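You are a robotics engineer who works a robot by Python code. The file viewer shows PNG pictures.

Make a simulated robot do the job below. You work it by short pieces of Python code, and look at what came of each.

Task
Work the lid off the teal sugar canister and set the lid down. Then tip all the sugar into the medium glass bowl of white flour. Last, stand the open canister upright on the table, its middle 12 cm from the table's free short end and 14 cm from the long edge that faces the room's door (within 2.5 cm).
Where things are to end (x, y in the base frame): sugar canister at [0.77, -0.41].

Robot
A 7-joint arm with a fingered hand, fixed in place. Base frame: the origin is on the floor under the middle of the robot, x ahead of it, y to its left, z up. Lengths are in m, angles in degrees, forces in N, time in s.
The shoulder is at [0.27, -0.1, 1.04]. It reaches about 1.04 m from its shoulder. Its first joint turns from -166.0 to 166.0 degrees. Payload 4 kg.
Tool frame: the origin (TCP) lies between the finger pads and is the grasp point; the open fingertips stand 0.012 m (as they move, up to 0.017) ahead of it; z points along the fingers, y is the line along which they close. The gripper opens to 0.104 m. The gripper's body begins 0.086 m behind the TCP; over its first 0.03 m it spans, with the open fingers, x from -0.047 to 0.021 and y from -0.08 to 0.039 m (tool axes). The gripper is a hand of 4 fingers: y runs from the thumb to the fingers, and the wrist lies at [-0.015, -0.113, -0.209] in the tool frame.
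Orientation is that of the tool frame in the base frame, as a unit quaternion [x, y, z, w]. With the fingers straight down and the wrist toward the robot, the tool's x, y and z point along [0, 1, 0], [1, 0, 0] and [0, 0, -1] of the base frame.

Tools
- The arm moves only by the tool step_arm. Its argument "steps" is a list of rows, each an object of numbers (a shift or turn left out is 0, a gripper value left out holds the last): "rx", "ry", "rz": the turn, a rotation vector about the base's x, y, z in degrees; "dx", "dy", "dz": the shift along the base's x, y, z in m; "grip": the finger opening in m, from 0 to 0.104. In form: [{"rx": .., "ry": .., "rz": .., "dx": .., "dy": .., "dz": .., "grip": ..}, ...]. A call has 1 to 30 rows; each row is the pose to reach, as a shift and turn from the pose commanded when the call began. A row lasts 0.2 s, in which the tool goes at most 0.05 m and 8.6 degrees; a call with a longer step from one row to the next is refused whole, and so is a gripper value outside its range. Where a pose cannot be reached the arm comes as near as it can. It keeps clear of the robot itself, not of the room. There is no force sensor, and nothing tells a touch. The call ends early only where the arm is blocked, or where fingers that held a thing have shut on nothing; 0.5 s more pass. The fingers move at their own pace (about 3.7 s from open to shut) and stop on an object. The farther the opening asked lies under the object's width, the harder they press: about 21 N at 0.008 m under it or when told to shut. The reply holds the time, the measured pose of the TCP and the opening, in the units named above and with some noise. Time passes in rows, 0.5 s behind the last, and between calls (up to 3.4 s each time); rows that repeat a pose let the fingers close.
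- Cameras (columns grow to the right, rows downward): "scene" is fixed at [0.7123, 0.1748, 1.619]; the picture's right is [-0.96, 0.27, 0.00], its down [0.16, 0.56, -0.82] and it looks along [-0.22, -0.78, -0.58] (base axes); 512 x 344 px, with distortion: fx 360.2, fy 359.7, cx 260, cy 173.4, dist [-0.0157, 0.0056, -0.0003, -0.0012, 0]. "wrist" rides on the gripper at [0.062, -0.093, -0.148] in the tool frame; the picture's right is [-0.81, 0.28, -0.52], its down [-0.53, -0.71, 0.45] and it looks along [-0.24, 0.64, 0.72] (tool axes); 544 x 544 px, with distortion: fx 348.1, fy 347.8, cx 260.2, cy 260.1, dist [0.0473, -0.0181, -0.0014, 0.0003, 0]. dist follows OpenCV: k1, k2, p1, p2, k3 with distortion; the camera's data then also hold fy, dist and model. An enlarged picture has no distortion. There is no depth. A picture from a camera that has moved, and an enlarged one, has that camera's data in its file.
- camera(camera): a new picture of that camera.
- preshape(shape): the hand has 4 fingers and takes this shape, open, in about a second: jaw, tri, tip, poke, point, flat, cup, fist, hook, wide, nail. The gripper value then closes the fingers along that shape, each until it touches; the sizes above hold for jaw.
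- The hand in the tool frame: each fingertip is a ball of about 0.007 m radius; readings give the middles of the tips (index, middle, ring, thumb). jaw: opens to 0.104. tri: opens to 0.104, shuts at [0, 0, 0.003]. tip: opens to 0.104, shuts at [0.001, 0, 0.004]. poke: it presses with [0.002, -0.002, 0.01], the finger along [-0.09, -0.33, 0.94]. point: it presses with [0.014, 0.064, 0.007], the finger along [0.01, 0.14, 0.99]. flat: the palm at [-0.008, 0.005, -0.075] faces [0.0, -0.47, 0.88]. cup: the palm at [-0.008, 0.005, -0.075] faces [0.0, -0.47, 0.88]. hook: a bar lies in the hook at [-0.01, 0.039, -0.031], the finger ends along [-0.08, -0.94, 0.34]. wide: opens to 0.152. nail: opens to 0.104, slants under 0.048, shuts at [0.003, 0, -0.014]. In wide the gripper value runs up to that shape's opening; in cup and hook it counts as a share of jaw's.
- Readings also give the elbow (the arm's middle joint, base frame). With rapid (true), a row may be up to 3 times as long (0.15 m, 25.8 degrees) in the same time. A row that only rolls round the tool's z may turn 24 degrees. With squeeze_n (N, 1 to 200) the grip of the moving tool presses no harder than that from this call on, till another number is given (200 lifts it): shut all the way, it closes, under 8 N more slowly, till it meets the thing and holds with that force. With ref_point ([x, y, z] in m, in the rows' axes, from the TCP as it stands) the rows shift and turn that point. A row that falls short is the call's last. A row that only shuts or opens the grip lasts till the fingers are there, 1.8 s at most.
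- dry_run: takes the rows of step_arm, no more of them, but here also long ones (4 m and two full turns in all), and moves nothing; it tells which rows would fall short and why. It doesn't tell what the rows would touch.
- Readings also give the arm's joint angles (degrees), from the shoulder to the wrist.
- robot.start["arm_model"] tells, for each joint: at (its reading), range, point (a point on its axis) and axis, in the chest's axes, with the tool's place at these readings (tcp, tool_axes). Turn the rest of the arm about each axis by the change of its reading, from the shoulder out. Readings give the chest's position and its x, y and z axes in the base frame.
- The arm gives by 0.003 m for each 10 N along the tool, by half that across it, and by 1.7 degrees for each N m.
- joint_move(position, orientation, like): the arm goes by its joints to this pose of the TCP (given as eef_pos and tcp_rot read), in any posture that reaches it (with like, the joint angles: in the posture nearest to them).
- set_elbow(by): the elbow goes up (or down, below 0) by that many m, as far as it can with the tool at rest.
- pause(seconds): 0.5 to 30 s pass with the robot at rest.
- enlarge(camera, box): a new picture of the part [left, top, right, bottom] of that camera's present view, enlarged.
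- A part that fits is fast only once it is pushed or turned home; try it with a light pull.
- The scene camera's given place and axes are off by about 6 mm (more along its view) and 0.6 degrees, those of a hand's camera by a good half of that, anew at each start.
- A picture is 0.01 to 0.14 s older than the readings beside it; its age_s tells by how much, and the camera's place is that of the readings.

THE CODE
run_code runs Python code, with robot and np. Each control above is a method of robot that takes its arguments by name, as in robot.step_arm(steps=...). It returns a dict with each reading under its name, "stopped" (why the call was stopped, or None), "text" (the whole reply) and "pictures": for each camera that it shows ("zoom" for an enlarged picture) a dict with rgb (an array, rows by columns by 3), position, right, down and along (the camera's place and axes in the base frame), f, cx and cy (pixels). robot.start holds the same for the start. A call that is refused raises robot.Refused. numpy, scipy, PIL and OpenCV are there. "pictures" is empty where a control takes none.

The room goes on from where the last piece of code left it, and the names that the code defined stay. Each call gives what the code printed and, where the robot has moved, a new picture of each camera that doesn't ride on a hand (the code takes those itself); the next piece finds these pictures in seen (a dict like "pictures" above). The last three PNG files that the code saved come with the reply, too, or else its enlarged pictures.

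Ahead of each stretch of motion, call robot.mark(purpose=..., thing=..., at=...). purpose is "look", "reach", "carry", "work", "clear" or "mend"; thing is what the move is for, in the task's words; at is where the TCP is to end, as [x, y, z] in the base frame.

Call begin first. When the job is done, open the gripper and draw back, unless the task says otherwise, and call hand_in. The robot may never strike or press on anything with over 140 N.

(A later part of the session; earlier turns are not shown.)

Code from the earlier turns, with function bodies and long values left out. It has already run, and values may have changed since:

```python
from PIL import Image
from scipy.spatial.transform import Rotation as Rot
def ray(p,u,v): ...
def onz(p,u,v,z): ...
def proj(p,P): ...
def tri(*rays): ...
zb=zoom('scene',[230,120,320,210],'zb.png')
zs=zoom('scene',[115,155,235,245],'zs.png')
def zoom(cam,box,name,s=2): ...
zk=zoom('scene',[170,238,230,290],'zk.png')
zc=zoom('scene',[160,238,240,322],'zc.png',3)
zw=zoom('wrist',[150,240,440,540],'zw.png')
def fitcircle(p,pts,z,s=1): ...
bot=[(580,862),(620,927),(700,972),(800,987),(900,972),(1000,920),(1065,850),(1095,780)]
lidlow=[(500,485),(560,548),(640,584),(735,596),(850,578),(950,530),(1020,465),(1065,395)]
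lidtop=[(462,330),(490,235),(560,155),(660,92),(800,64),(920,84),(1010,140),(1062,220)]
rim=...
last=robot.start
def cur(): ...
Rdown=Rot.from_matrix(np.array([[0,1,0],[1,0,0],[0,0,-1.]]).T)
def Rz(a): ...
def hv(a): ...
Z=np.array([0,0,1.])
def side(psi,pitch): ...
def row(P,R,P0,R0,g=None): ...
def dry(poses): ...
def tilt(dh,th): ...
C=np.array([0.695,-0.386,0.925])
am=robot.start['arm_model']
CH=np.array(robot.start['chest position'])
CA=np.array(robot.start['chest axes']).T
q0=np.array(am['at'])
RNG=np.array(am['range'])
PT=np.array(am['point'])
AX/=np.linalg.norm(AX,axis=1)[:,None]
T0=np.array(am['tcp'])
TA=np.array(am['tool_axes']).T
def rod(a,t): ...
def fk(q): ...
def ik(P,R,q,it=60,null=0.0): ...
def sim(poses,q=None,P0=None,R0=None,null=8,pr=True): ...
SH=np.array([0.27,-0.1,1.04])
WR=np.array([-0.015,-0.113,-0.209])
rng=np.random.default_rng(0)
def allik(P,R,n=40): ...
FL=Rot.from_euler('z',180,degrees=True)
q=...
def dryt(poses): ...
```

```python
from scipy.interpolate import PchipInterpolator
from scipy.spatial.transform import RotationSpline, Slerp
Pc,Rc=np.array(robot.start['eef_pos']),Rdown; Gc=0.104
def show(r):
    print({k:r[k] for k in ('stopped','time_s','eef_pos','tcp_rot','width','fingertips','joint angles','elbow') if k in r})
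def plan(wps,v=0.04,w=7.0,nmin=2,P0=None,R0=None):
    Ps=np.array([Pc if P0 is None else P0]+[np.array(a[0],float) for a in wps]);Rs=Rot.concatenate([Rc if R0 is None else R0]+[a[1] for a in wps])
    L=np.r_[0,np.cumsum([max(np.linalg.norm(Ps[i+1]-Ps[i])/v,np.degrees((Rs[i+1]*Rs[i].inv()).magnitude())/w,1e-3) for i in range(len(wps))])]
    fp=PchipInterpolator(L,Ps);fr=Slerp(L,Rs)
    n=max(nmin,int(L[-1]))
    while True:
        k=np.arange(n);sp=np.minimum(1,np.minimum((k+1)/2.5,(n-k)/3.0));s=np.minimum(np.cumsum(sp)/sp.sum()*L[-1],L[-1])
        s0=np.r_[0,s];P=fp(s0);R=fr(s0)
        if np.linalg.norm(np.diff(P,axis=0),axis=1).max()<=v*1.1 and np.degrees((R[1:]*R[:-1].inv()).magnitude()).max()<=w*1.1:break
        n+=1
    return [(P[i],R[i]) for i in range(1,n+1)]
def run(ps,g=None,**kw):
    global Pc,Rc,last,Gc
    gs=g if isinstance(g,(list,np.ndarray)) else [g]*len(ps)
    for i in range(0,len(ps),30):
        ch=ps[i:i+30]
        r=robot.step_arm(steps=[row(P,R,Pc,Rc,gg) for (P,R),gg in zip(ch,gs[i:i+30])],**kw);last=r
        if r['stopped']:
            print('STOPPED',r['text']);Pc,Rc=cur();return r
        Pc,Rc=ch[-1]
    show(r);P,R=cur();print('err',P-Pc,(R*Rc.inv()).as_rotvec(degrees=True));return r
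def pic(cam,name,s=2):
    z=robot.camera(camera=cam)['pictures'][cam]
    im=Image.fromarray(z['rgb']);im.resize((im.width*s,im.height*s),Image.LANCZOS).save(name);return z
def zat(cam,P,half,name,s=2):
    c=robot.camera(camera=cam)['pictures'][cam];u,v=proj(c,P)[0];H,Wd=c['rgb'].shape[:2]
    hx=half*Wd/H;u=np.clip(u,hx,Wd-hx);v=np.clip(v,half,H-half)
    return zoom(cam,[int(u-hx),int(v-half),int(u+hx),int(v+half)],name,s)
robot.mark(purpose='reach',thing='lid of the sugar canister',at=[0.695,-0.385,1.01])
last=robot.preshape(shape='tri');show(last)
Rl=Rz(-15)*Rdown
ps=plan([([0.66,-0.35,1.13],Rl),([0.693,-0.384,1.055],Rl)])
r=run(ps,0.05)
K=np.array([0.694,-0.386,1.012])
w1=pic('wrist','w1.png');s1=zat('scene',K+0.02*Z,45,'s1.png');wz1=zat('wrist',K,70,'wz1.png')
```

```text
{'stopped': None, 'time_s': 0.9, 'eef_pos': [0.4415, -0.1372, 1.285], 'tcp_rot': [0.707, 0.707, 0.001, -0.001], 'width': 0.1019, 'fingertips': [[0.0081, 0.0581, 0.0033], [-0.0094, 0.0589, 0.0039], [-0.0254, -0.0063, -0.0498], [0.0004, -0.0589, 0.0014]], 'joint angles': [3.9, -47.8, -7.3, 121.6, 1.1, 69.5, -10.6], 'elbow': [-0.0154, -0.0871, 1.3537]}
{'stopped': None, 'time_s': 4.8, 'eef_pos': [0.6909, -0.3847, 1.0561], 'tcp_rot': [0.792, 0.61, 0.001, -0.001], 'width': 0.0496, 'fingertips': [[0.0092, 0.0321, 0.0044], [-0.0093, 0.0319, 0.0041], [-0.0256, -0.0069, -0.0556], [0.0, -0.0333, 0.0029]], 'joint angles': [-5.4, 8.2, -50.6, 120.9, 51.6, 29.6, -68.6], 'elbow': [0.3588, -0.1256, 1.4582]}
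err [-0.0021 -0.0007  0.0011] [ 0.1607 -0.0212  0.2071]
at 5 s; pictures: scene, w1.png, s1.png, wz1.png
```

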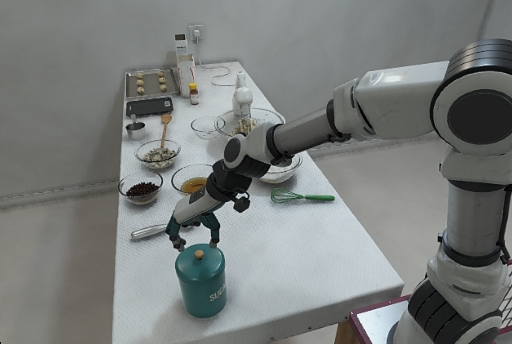

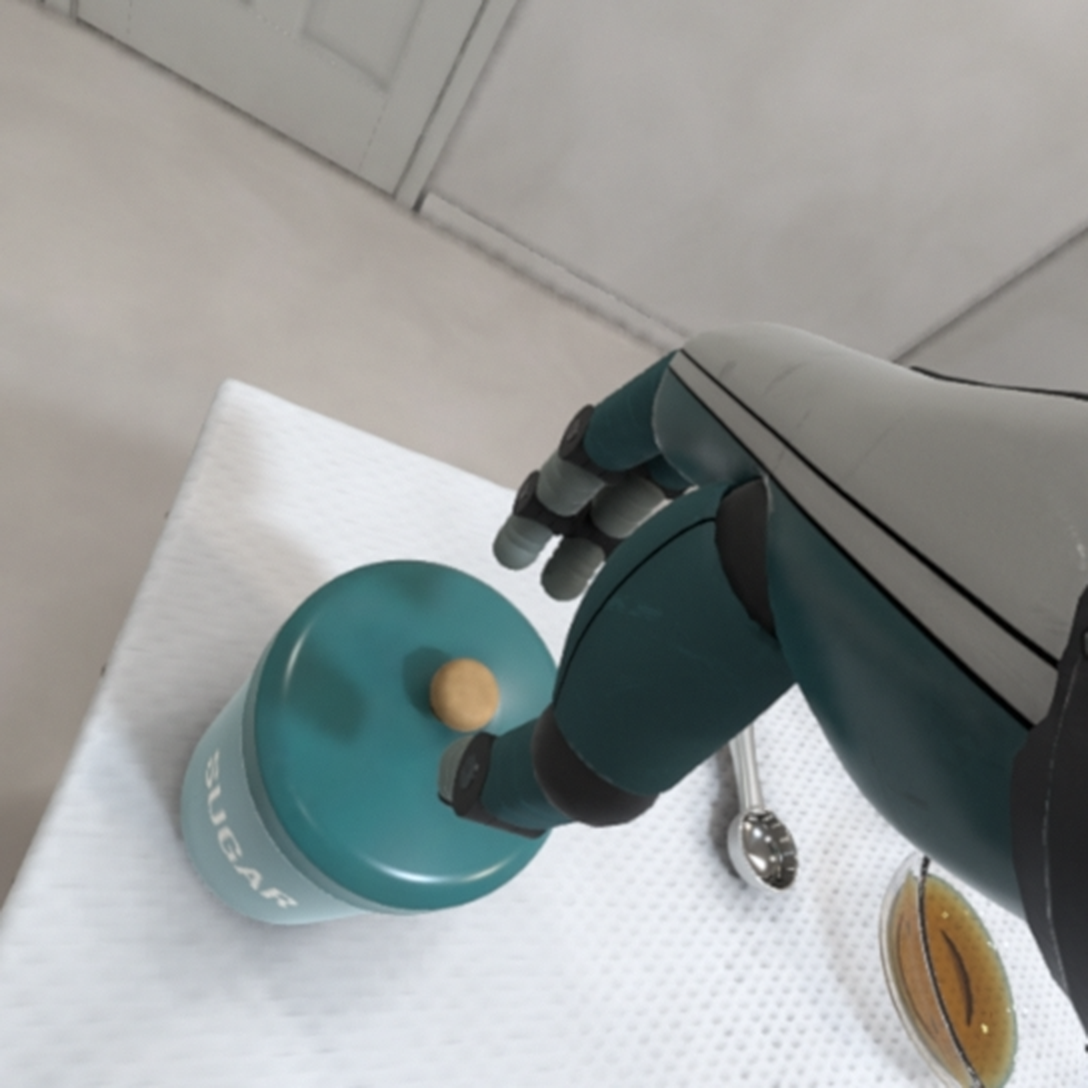

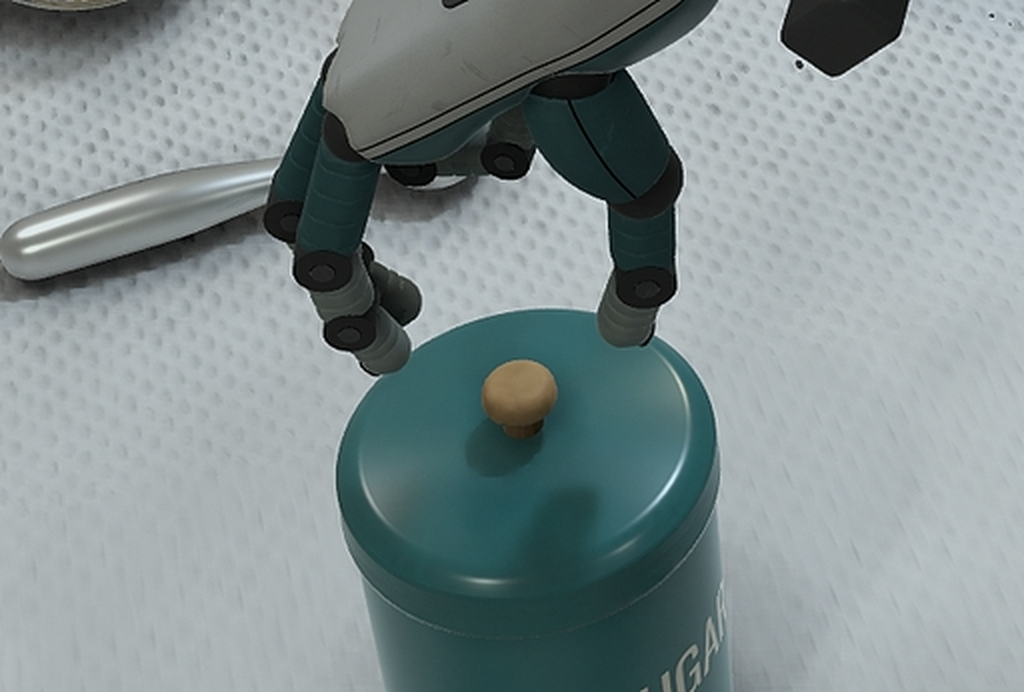

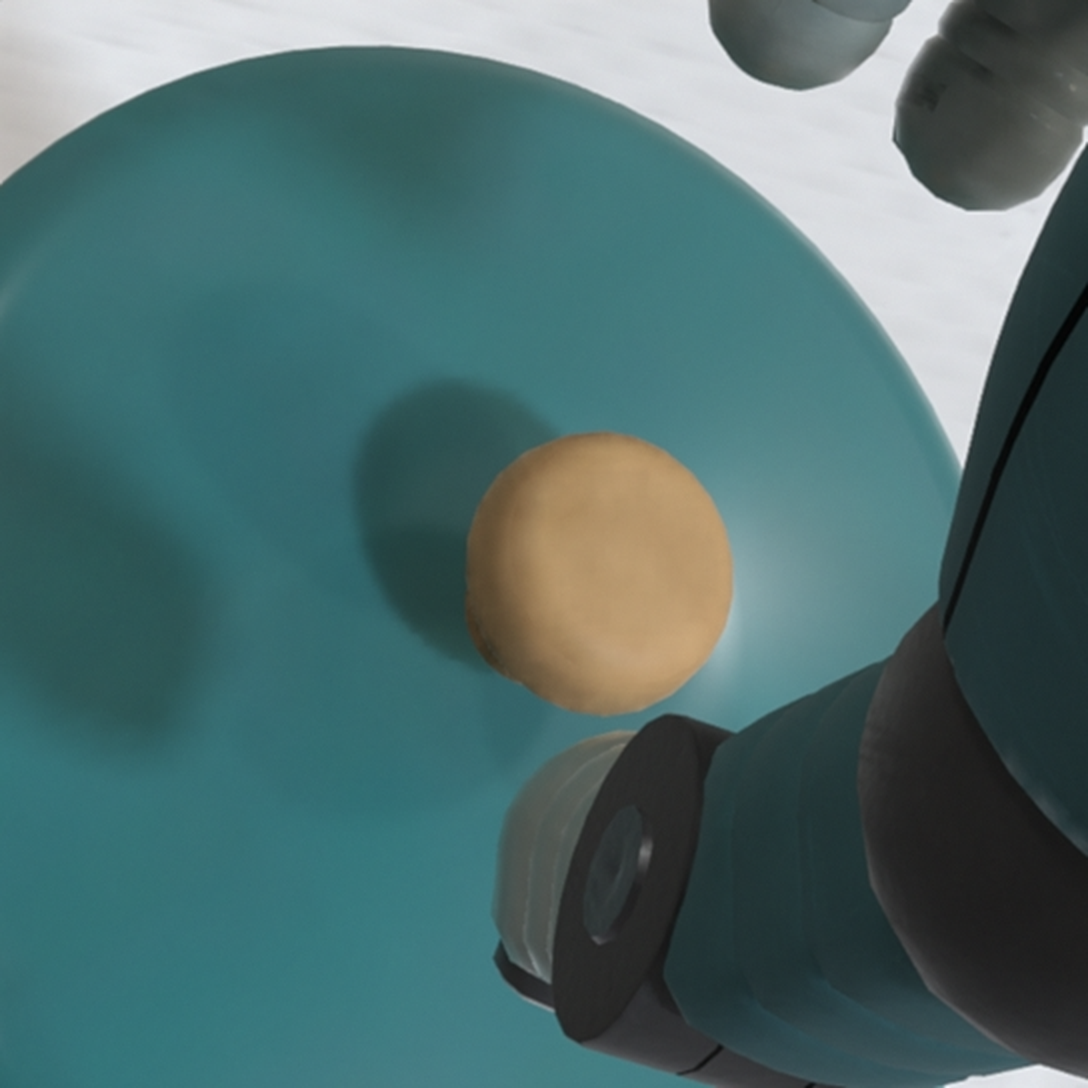

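```python
P,R=cur();tips=P+R.apply(np.array(last['fingertips']));print(tips)
print(proj(s1,tips)*2+.5);print(proj(wz1,tips)*2+.5);print(proj(w1,tips)*2+.5)
def r2(p,u,v,s=2): return ray(p,(u+.5)/s-.5,(v+.5)/s-.5)
print('knob',tri(r2(s1,520,393),r2(wz1,600,573)))
print('index',tri(r2(s1,387,349),r2(wz1,800,0)))
print('middle',tri(r2(s1,398,301),r2(wz1,982,122)))
print('scoop',tri(ray(zs,305,249),r2(w1,768,848)), tri(r2(zw,903,595),r2(w1,768,848)))
print('corner',onz(w1,113,189.5,0.85))
```

```text
[[ 0.7243 -0.384   1.0517]
 [ 0.7194 -0.4018  1.052 ]
 [ 0.6777 -0.4078  1.1116]
 [ 0.6587 -0.3762  1.0532]]
[[400.245  324.2364]
 [411.1232 275.227 ]
 [534.9334  76.877 ]
 [638.1037 293.4306]]
[[ 806.2631   11.3366]
 [1003.6134  137.5719]
 [1723.7205  422.3544]
 [ 643.6845  892.2936]]
[[518.0169 550.756 ]
 [568.681  583.137 ]
 [754.9522 656.8525]
 [476.0943 777.821 ]]
knob (array([ 0.6949, -0.3923,  1.0069]), [np.float64(0.0009007390478222226), np.float64(0.0009007390478219603)])
index (array([ 0.7297, -0.3864,  1.043 ]), [np.float64(0.0017664661518770504), np.float64(0.001766466151876937)])
middle (array([ 0.7247, -0.4038,  1.0431]), [np.float64(0.0016473870344743179), np.float64(0.0016473870344744055)])
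scoop (array([ 0.7041, -0.6753,  0.8662]), [np.float64(0.004384437631489086), np.float64(0.00438443763148906)]) (array([ 0.6987, -0.655 ,  0.8895]), [np.float64(0.0003830311682393998), np.float64(0.00038303116823926934)])
corner [ 0.9099 -0.2909  0.85  ]
at 5 s; pictures: none, as the robot has not moved
```

```python
OFF=np.array([-0.0054,0.0022,0.0088])
def cs(p):
    q=dict(p);q['position']=np.array(p['position'])+OFF;return q
for z in (0.995,1.0,1.005): print(z,fitcircle(cs(zk),[(470,276),(480,289),(503,295),(526,287),(538,272)],z,2))
for z in (1.012,1.016,1.02): print(z,fitcircle(cs(zk),[(433,215),(450,177),(500,158),(545,174),(564,213),(545,255),(497,274),(452,260)],z,2))
for z in (0.97,0.975,0.99,0.995): print(z,fitcircle(cs(zc),lidlow,z,3),fitcircle(cs(zc),lidtop,z,3))
for z in (0.85,0.855): print(z,fitcircle(cs(zc),bot,z,3),fitcircle(w1,[(190,775),(181,820),(190,862),(215,895),(250,917)],z,2))
for z in (0.985,0.99,0.995): print(z,fitcircle(w1,[(255,700),(275,632),(330,578),(405,559),(480,578),(540,635),(520,862),(450,904),(380,903),(310,860),(268,790)],z,2))
```

```text
0.995 (array([ 0.6891, -0.3963,  0.0059]), np.float64(7.780850574651017e-05))
1.0 (array([ 0.6892, -0.3918,  0.0059]), np.float64(7.719371023444561e-05))
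1.005 (array([ 0.6894, -0.3872,  0.0058]), np.float64(7.657891471876503e-05))
1.012 (array([ 0.6891, -0.3928,  0.0121]), np.float64(0.001092358631137845))
1.016 (array([ 0.6892, -0.3891,  0.012 ]), np.float64(0.0010852630882018412))
1.02 (array([ 0.6893, -0.3854,  0.0119]), np.float64(0.0010781675451686824))
0.97 (array([ 0.6891, -0.3945,  0.0564]), np.float64(0.00043959475382873703)) (array([ 0.6884, -0.4095,  0.0572]), np.float64(0.0007293955736341826))
0.975 (array([ 0.6893, -0.3901,  0.0559]), np.float64(0.00043625335255702974)) (array([ 0.6886, -0.405 ,  0.0568]), np.float64(0.0007238513689499931))
0.99 (array([ 0.6897, -0.3771,  0.0547]), np.float64(0.0004262291486688552)) (array([ 0.689 , -0.3916,  0.0555]), np.float64(0.0007072187549257286))
0.995 (array([ 0.6898, -0.3728,  0.0542]), np.float64(0.00042288774741060936)) (array([ 0.6891, -0.3872,  0.055 ]), np.float64(0.0007016745503157645))
0.85 (array([ 0.6891, -0.3923,  0.0547]), np.float64(0.0006574902614203612)) (array([ 0.6885, -0.3866,  0.049 ]), np.float64(0.00040488398402306613))
0.855 (array([ 0.6892, -0.3887,  0.0543]), np.float64(0.0006532636592841215)) (array([ 0.6875, -0.3853,  0.0483]), np.float64(0.0003991571952337153))
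0.985 (array([ 0.6959, -0.3913,  0.0578]), np.float64(0.0010776619004713023))
0.99 (array([ 0.6941, -0.3892,  0.0565]), np.float64(0.0010530014450844463))
0.995 (array([ 0.6923, -0.3871,  0.0551]), np.float64(0.001028340989460974))
at 5 s; pictures: none, as the robot has not moved
```

```python
robot.mark(purpose='reach',thing='lid of the sugar canister',at=[0.690,-0.390,1.015])
G=np.array([0.6912,-0.3893,1.0145])
ps=plan([(G,Rl)],v=0.015)
r=run(ps+[(G,Rl)],list(np.linspace(0.05,0.04,len(ps)))+[0.0])
s1=zat('scene',K-0.04*Z,55,'s1.png');wz1=zat('wrist',K,90,'wz1.png')
```

```text
{'stopped': None, 'time_s': 8.4, 'eef_pos': [0.691, -0.3888, 1.0196], 'tcp_rot': [0.794, 0.608, 0.004, 0.002], 'width': 0.0077, 'fingertips': [[0.0105, 0.0099, 0.0036], [-0.006, 0.0079, 0.0041], [-0.0246, -0.0073, -0.0604], [-0.0004, -0.0172, 0.0027]], 'joint angles': [0.8, 11.9, -45.8, 123.6, 65.3, 28.2, -82.5], 'elbow': [0.385, -0.1283, 1.4483]}
err [-0.0002  0.0005  0.0051] [ 0.0972 -0.5031 -0.1143]
at 8 s; pictures: scene, s1.png, wz1.png
```

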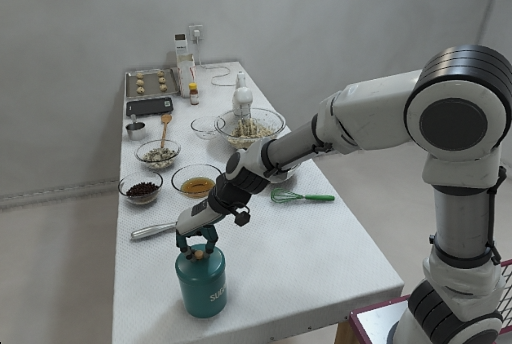

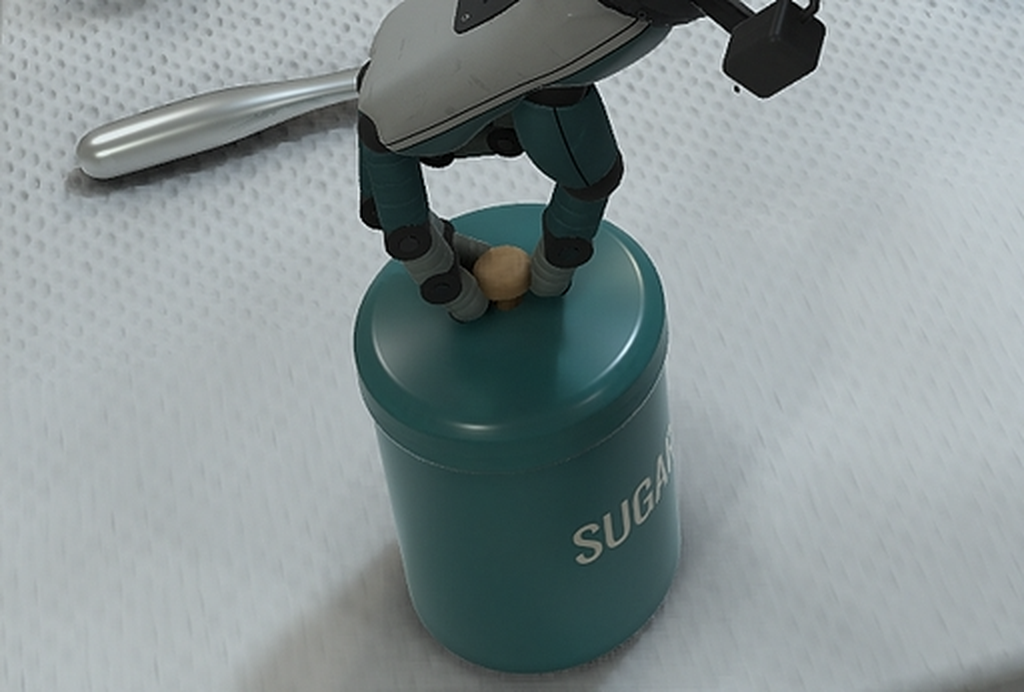

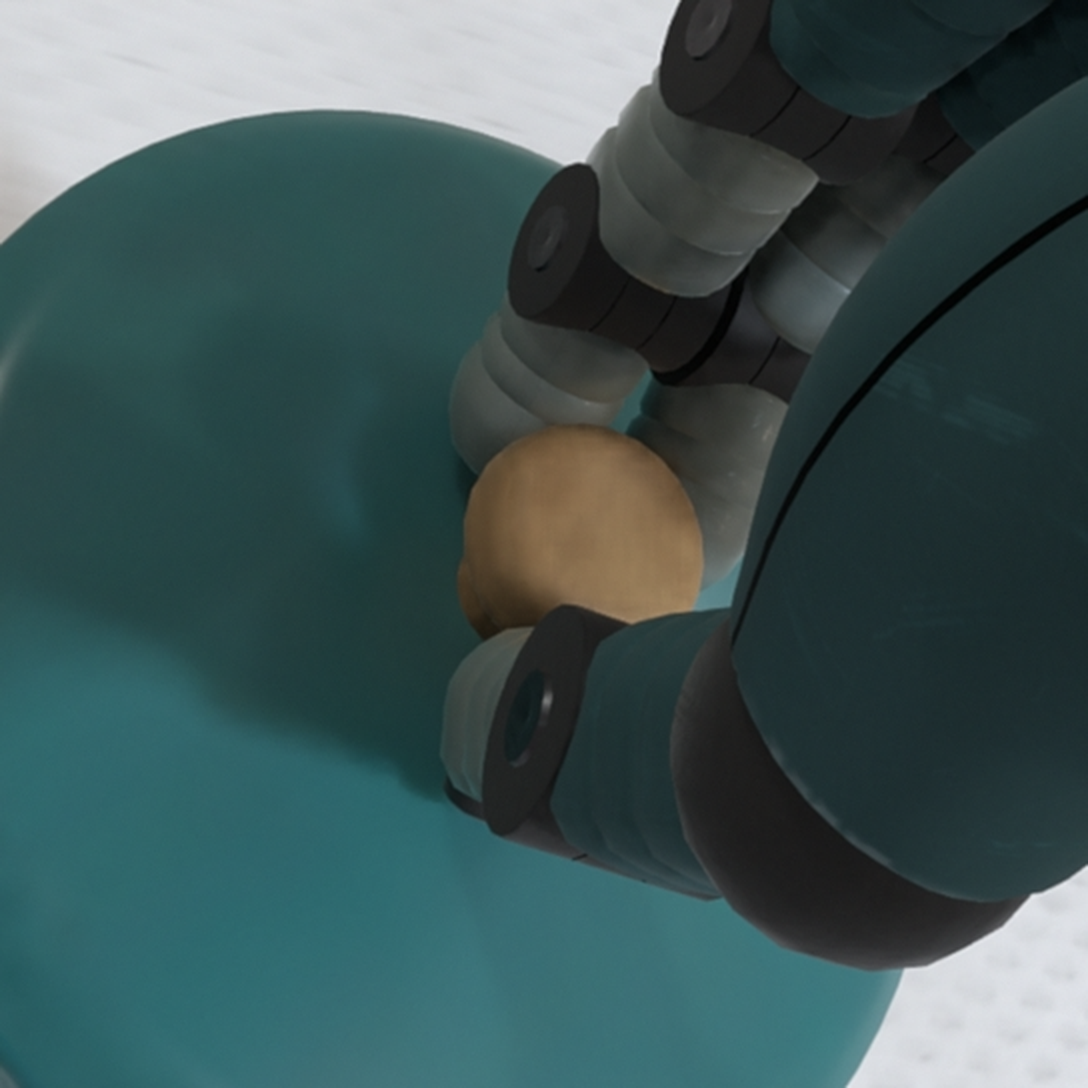

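```python
robot.mark(purpose='work',thing='lid of the sugar canister',at=[0.690,-0.390,1.03])
ps=[(G+Z*h,Rl) for h in (0.003,0.005,0.007,0.009,0.011,0.013,0.015)]
r=run(ps)
s1=zat('scene',K-0.04*Z,55,'s1.png');wz1=zat('wrist',K+0.01*Z,90,'wz1.png')
zc2=zoom('scene',[160,238,240,322],'zc.png',3)
```

```text
{'stopped': None, 'time_s': 10.3, 'eef_pos': [0.6903, -0.3881, 1.0322], 'tcp_rot': [0.793, 0.609, 0.001, -0.001], 'width': 0.0074, 'fingertips': [[0.0101, 0.0098, 0.0049], [-0.0113, 0.005, 0.0034], [-0.0247, -0.0037, -0.0663], [-0.0001, -0.0163, 0.0026]], 'joint angles': [-0.9, 10.8, -47.3, 122.6, 60.1, 28.8, -77.6], 'elbow': [0.3739, -0.1278, 1.4506]}
err [-0.0009  0.0012  0.0027] [ 0.1607 -0.0212  0.0463]
at 10 s; pictures: scene, s1.png, wz1.png, zc.png
```

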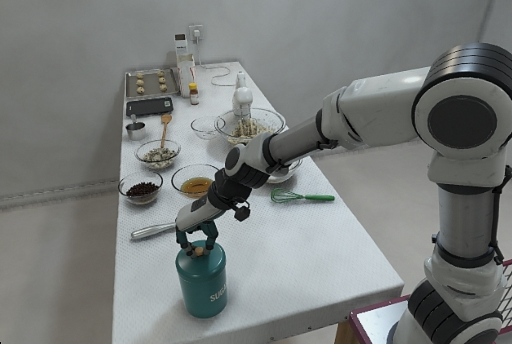

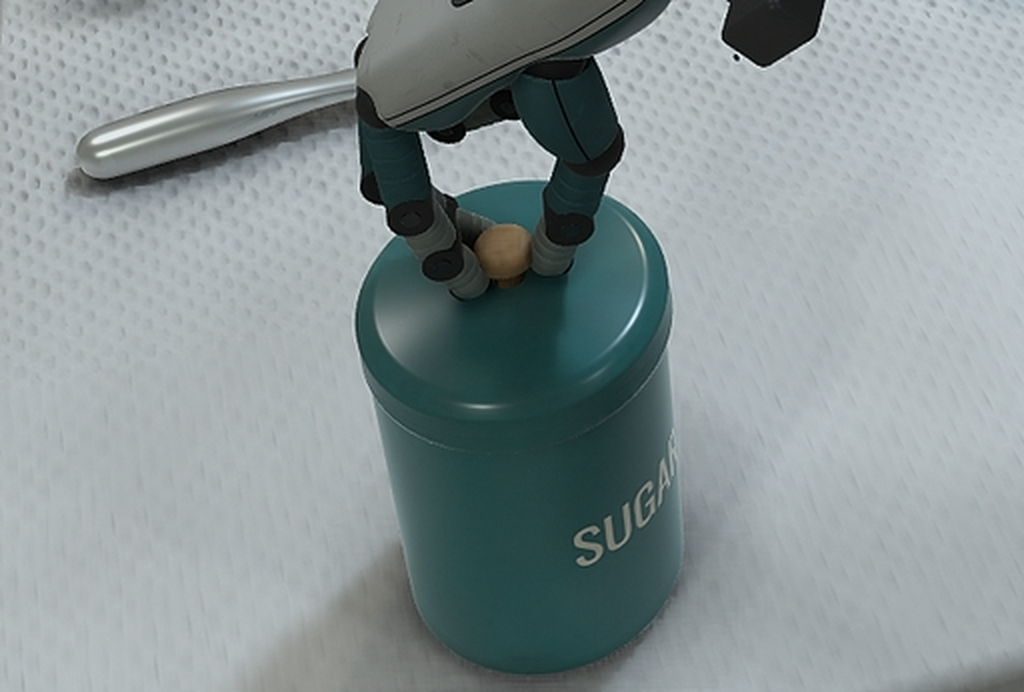

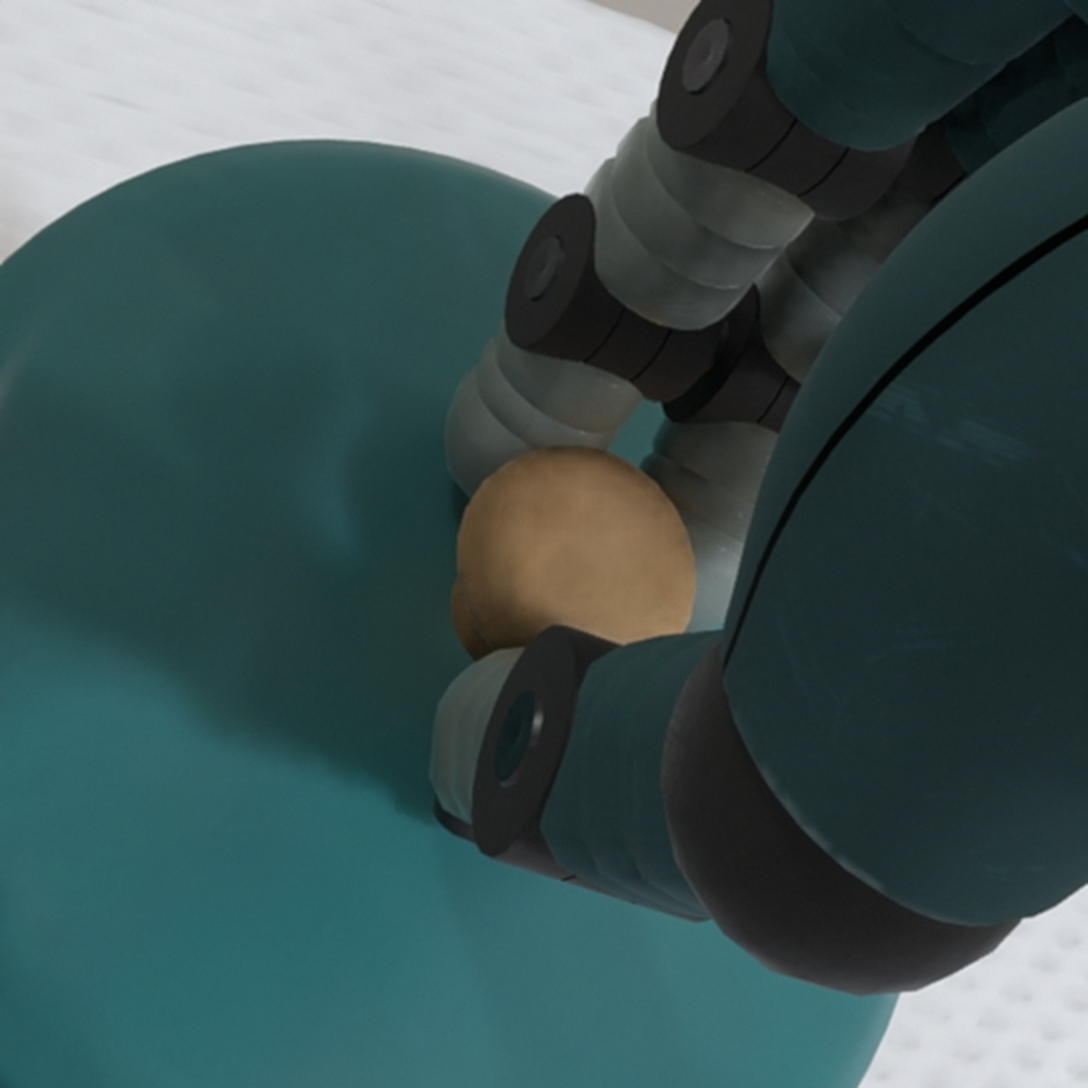

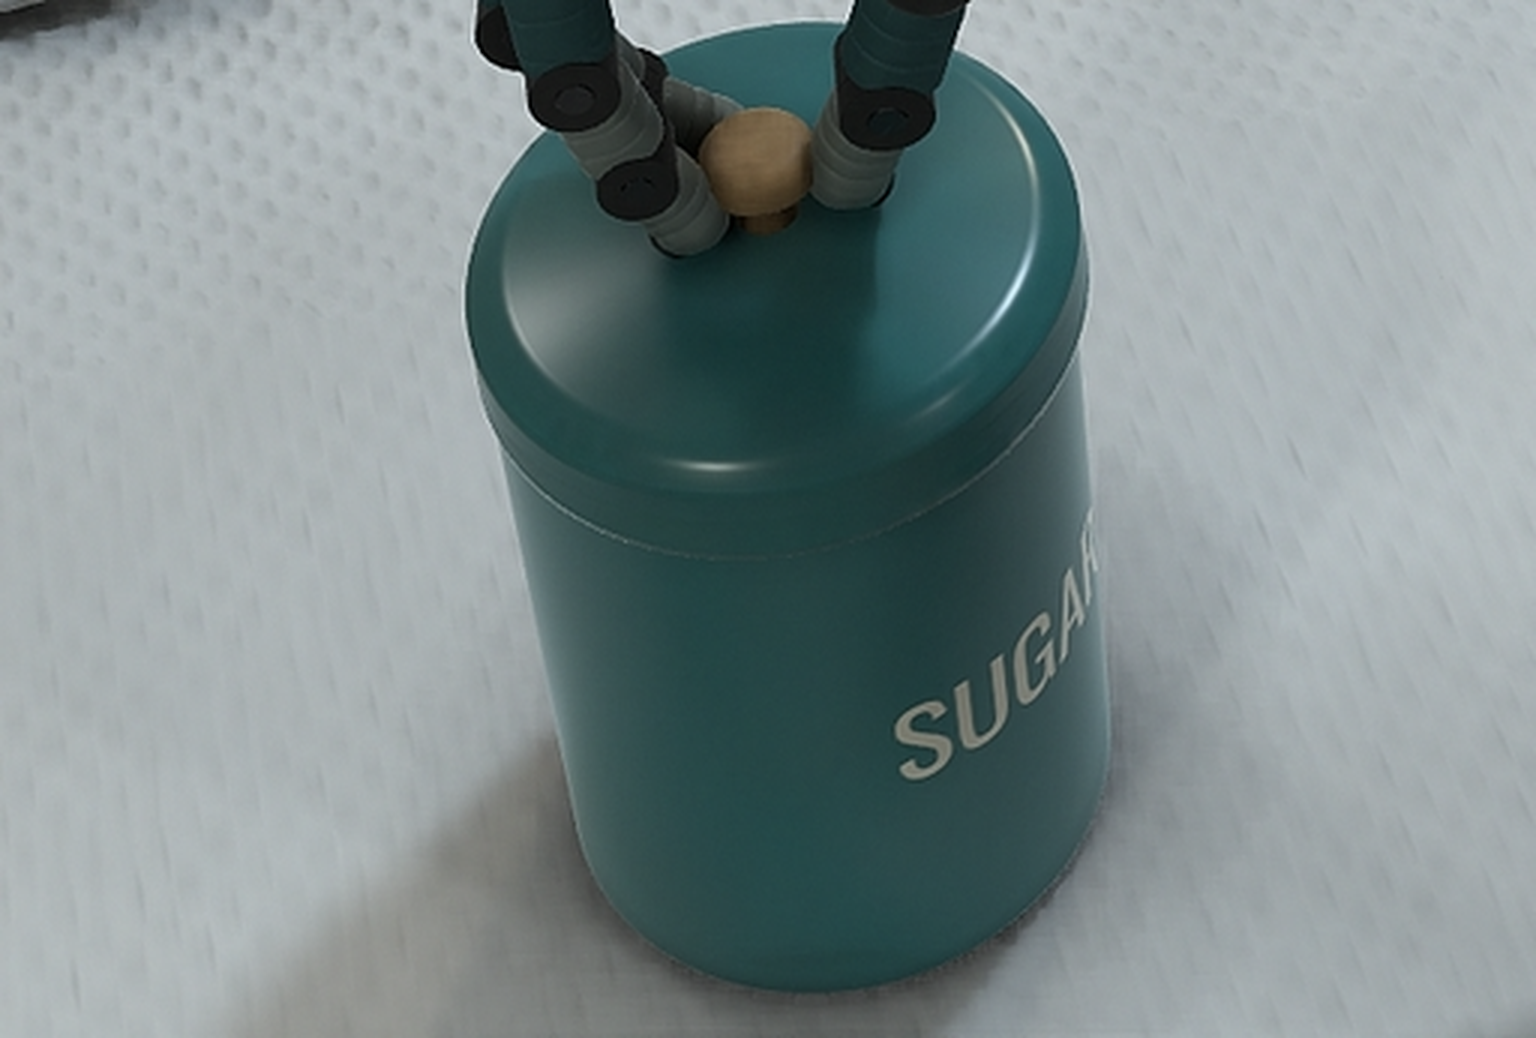

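```python
robot.mark(purpose='work',thing='lid of the sugar canister',at=[0.690,-0.390,1.07])
ps=[(G+Z*h,Rl) for h in (0.017,0.020,0.023,0.027,0.033,0.041,0.049,0.054)]
r=run(ps)
s1=zat('scene',K-0.02*Z,60,'s1.png');w2=pic('wrist','w2.png')
```

```text
{'stopped': None, 'time_s': 12.3, 'eef_pos': [0.6904, -0.3886, 1.0695], 'tcp_rot': [0.793, 0.609, 0.001, -0.001], 'width': 0.0051, 'fingertips': [[0.0114, 0.0097, 0.0051], [-0.0101, 0.0049, 0.003], [-0.0247, -0.0037, -0.0663], [-0.0001, -0.0153, 0.0017]], 'joint angles': [-5.0, 7.4, -50.4, 119.3, 48.0, 30.8, -65.3], 'elbow': [0.3545, -0.1256, 1.4576]}
err [-0.0008  0.0007  0.001 ] [ 0.1607 -0.0212  0.0463]
at 12 s; pictures: scene, s1.png, w2.png
```

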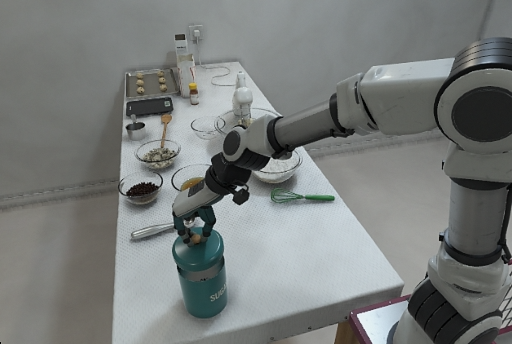

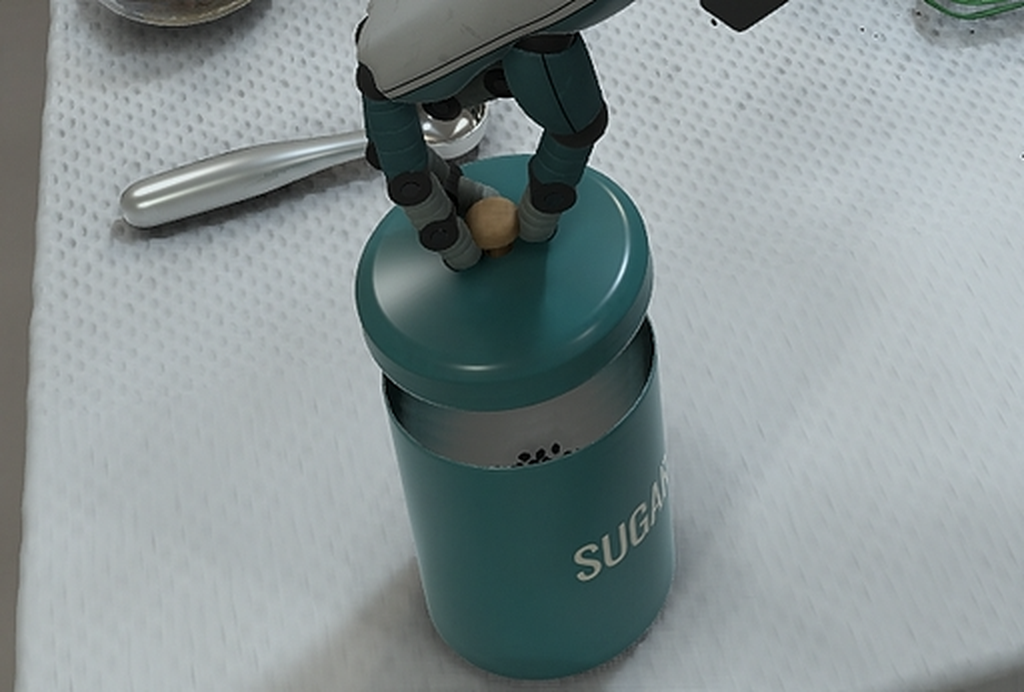

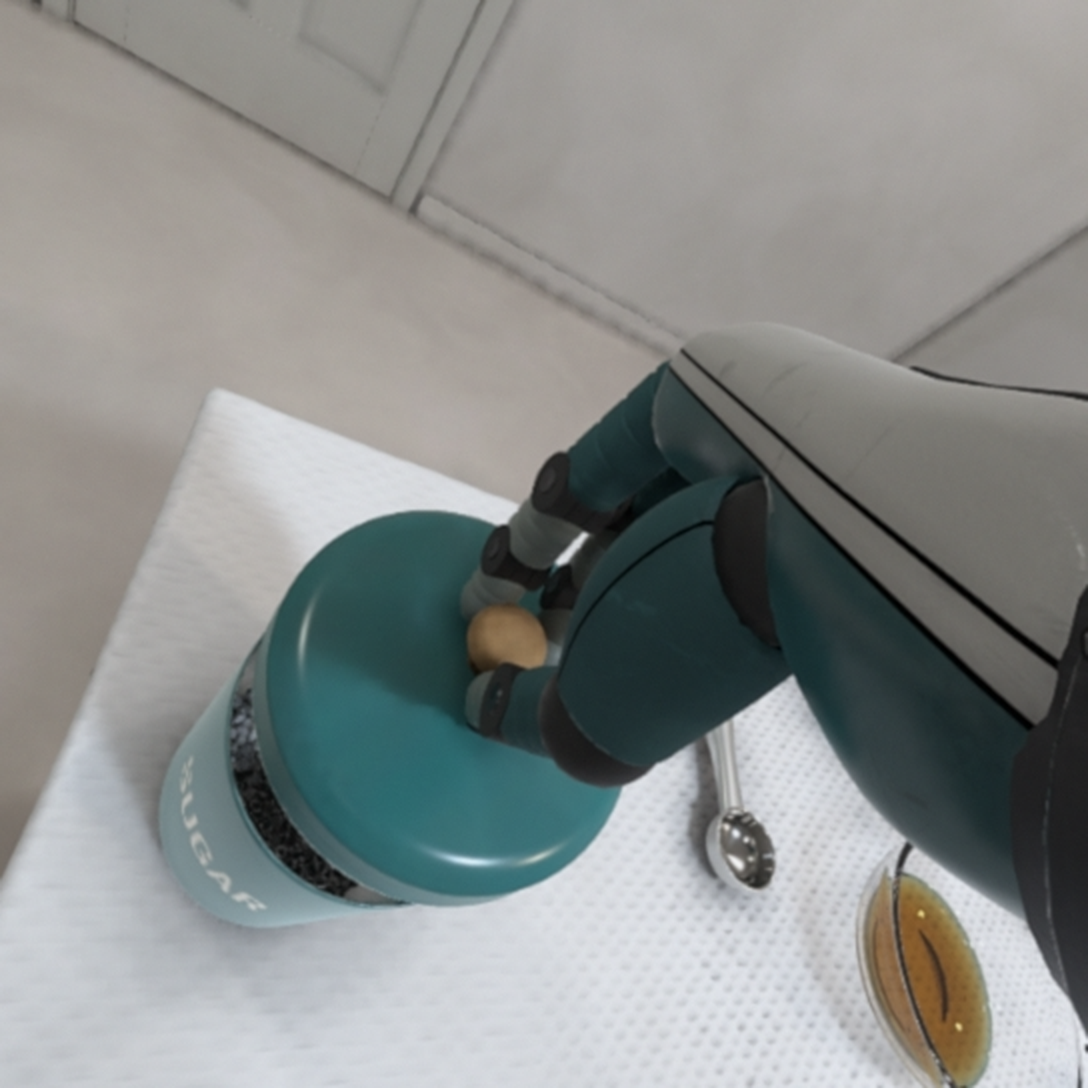

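```python
Rl2=Rz(-100)*Rdown
Lp=np.array([0.54,-0.54,0.899])
wps=[([0.585,-0.50,1.055],Rz(-65)*Rdown),([0.542,-0.538,0.95],Rz(-97)*Rdown),(Lp+0.008*Z,Rl2)]
t=dry(wps)['text'];print(t.split('\n')[0])
if t.startswith('every'):
    robot.mark(purpose='carry',thing='lid of the sugar canister',at=list(Lp))
    ps=plan(wps,v=0.03)+[(Lp+0.005*Z,Rl2),(Lp+0.002*Z,Rl2)]
    r=run(ps)
    s1=zat('scene',Lp-0.02*Z,40,'s1.png');w3=pic('wrist','w3.png');zc3=zoom('scene',[160,238,240,322],'zc.png',3)
```

```text
every row is in reach
{'stopped': None, 'time_s': 16.0, 'eef_pos': [0.5382, -0.5397, 0.9016], 'tcp_rot': [0.996, -0.087, -0.002, -0.001], 'width': 0.0042, 'fingertips': [[0.0114, 0.0108, 0.0048], [-0.0092, 0.0041, 0.0045], [-0.0247, -0.0037, -0.0663], [0.0001, -0.0147, 0.003]], 'joint angles': [-0.4, 39.1, -63.5, 127.3, 44.4, 9.2, 8.6], 'elbow': [0.5523, -0.1327, 1.3565]}
err [-0.0018  0.0003  0.0006] [0.1342 0.2184 0.0158]
at 16 s; pictures: scene, s1.png, w3.png, zc.png
```

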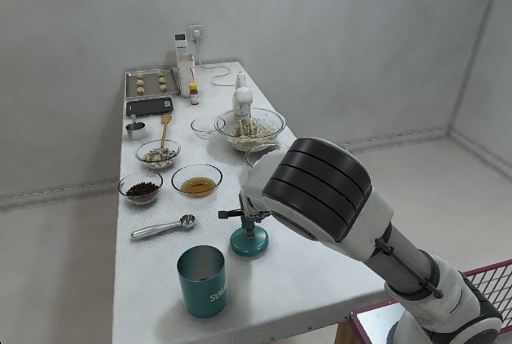

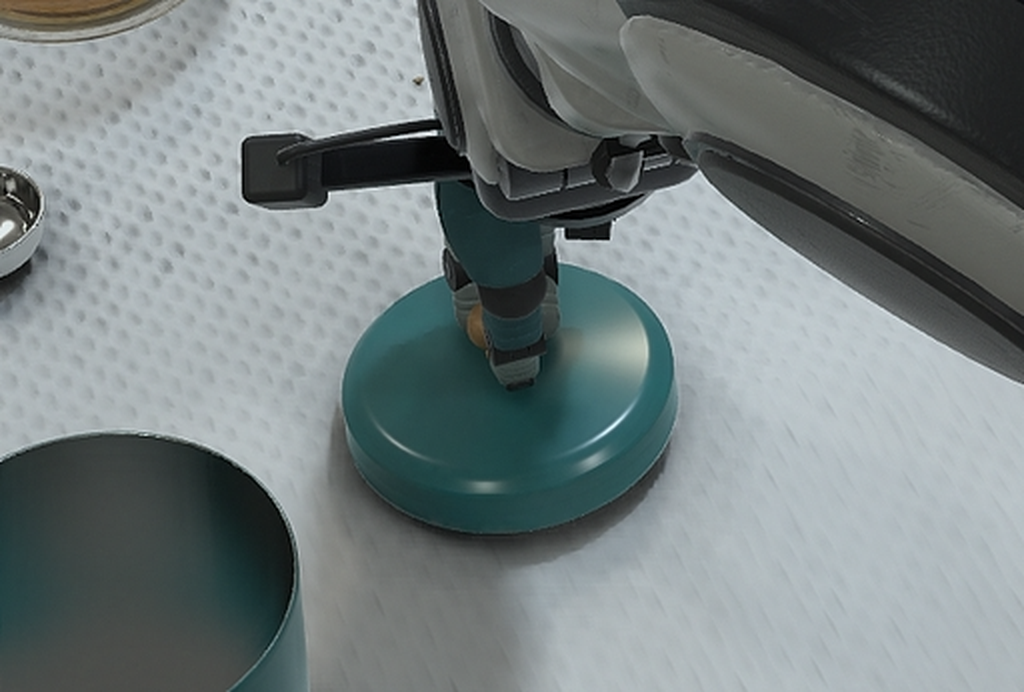

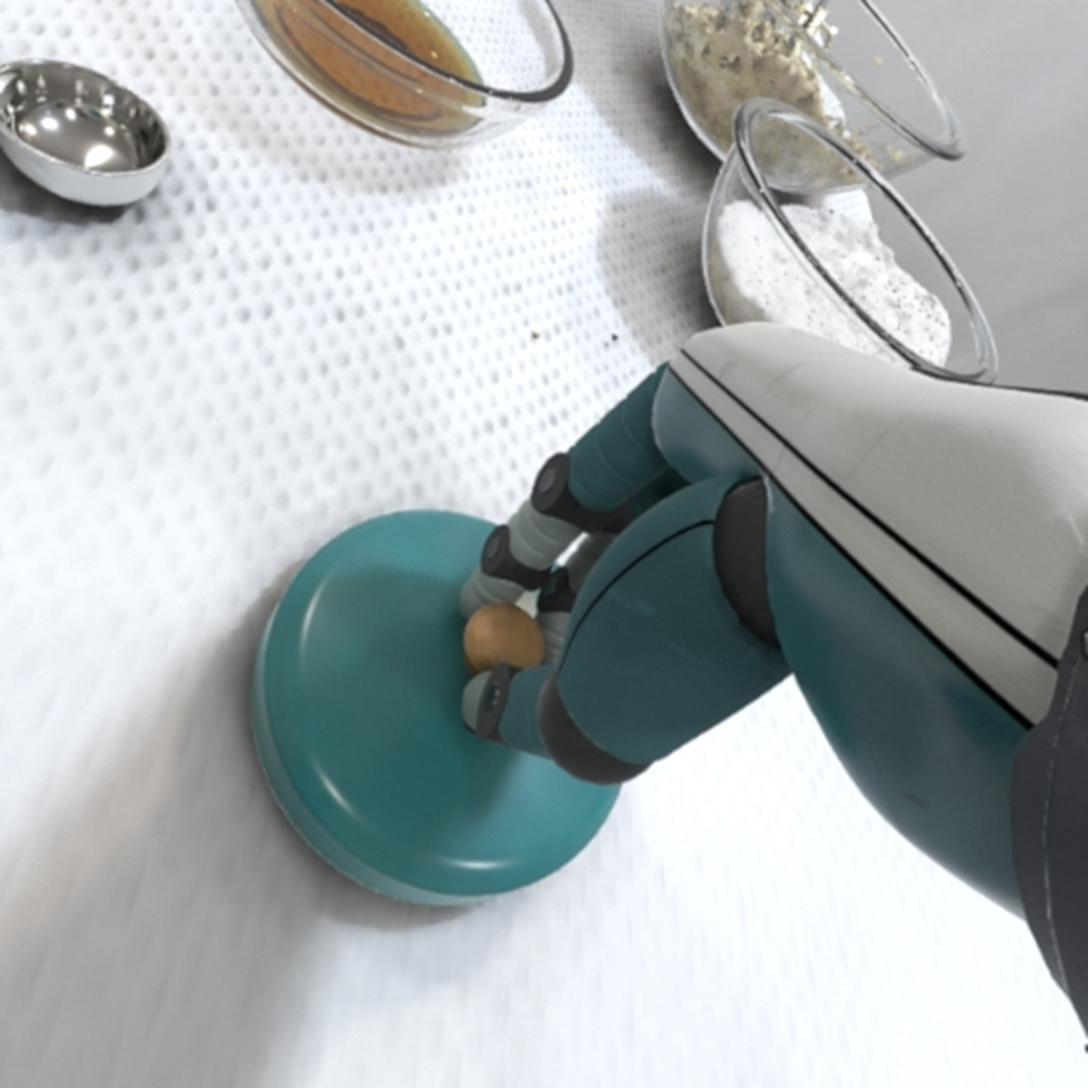

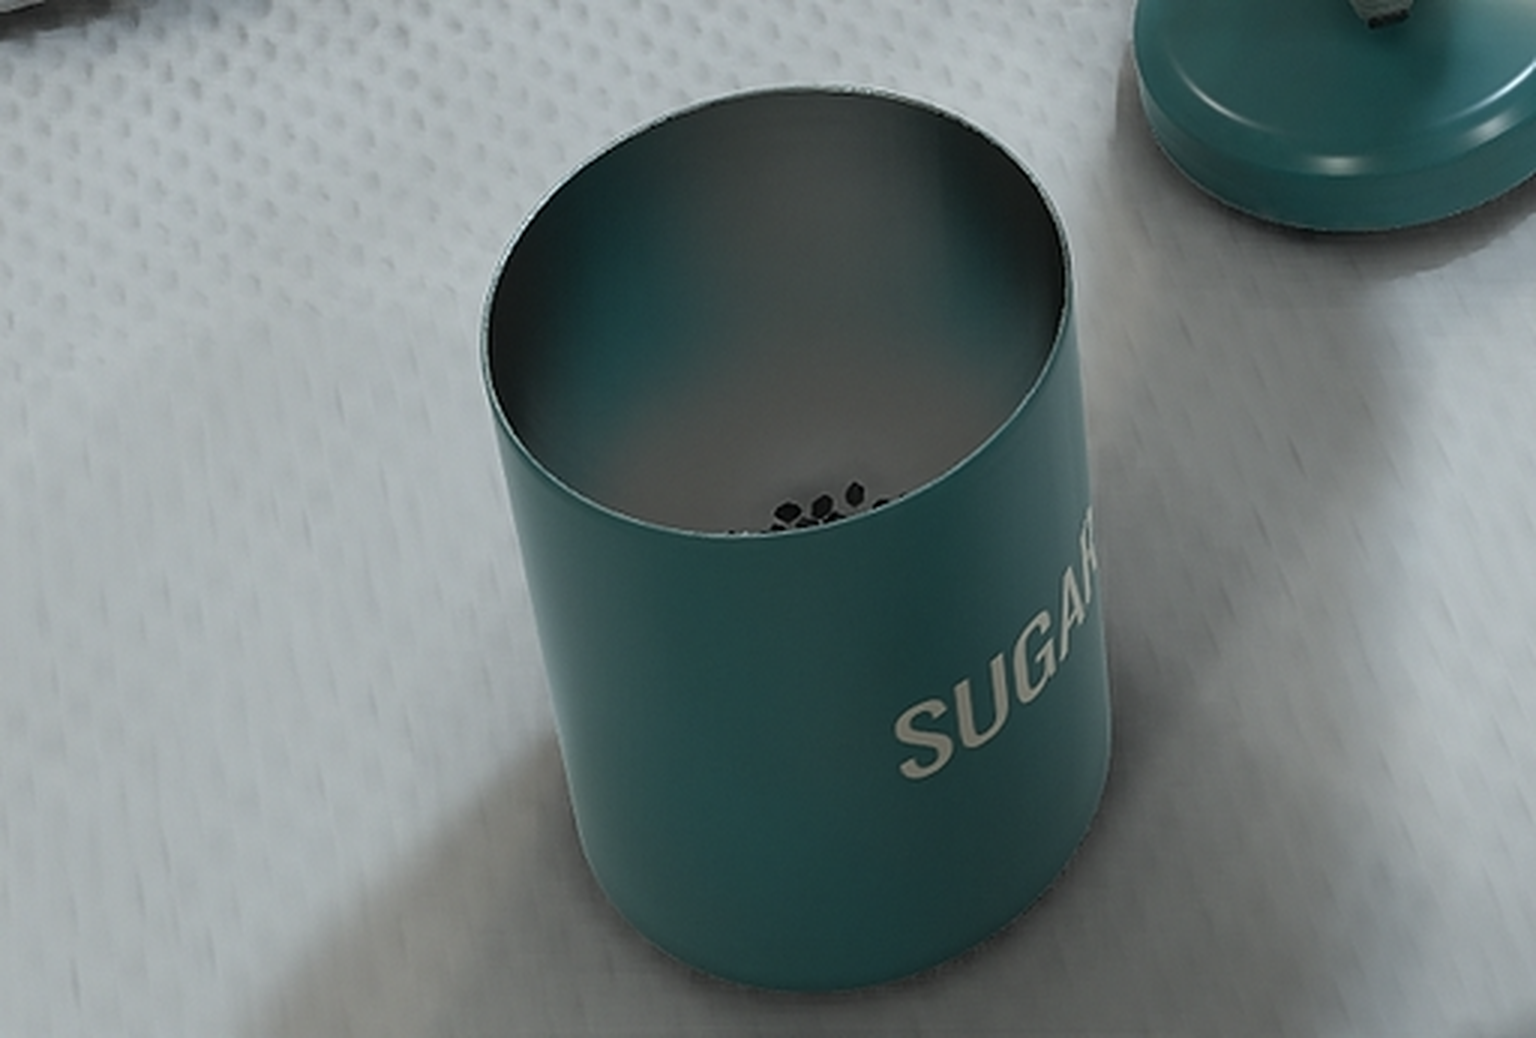

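```python
for z in (0.85,0.855,0.86): print(z,fitcircle(cs(s1),[(349,445),(375,492),(430,524),(490,535),(560,525),(620,495),(665,445)],z,2))
rimc=[(481,345),(505,260),(580,165),(680,108),(810,84),(930,100),(1020,160),(1070,260),(1050,365),(970,462),(860,520),(740,539),(620,517),(530,455)]
for z in (0.985,0.99,0.995): print(z,fitcircle(cs(zc3),rimc,z,3))
print('crumb',tri(ray(cs(zb),116,325),r2(w3,535,335)),tri(r2(zw,929,953),r2(w3,535,335)))
print('crumb',tri(ray(cs(zb),156,293),r2(w3,614,338)),tri(r2(zw,973,1072),r2(w3,614,338)))
rimw=[(733,125),(757,97),(800,111),(860,156),(920,222),(965,288),(992,340),(995,375),(900,356),(840,303),(780,232),(745,170)]
for z in (0.92,0.93,0.94,0.95): print('rim',z,fitcircle(cs(zb),rim,z),fitcircle(w3,rimw,z,2))
```

```text
0.85 (array([ 0.5371, -0.5487,  0.0558]), np.float64(0.0008992314115641026))
0.855 (array([ 0.5382, -0.544 ,  0.0554]), np.float64(0.0008934508032413802))
0.86 (array([ 0.5392, -0.5394,  0.055 ]), np.float64(0.0008876701951365112))
0.985 (array([ 0.6872, -0.3924,  0.0542]), np.float64(0.0005674947874543673))
0.99 (array([ 0.6873, -0.388 ,  0.0538]), np.float64(0.0005630805467769923))
0.995 (array([ 0.6875, -0.3836,  0.0534]), np.float64(0.0005586663060103692))
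crumb (array([ 0.5309, -0.7149,  0.8597]), [np.float64(0.0021485519294455898), np.float64(0.002148551929445539)]) (array([ 0.5328, -0.7127,  0.8623]), [np.float64(0.0009840145604358913), np.float64(0.0009840145604356875)])
crumb (array([ 0.4864, -0.7492,  0.8582]), [np.float64(0.0017583122838452313), np.float64(0.0017583122838450498)]) (array([ 0.4896, -0.7447,  0.8625]), [np.float64(0.00035607918238746904), np.float64(0.0003560791823871803)])
rim 0.92 (array([ 0.3645, -0.8639,  0.1043]), np.float64(0.001240267442141757)) (array([ 0.3352, -0.9078,  0.1231]), np.float64(0.0035036632218041625))
rim 0.93 (array([ 0.3694, -0.8492,  0.1028]), np.float64(0.001222744590848479)) (array([ 0.3566, -0.8736,  0.1137]), np.float64(0.00323783141221734))
rim 0.94 (array([ 0.3742, -0.8345,  0.1013]), np.float64(0.001205221738966561)) (array([ 0.378 , -0.8394,  0.1044]), np.float64(0.0029719996030884432))
rim 0.95 (array([ 0.3791, -0.8198,  0.0999]), np.float64(0.001187698887391328)) (array([ 0.3994, -0.8051,  0.095 ]), np.float64(0.002706167793803782))
at 16 s; pictures: none, as the robot has not moved
```

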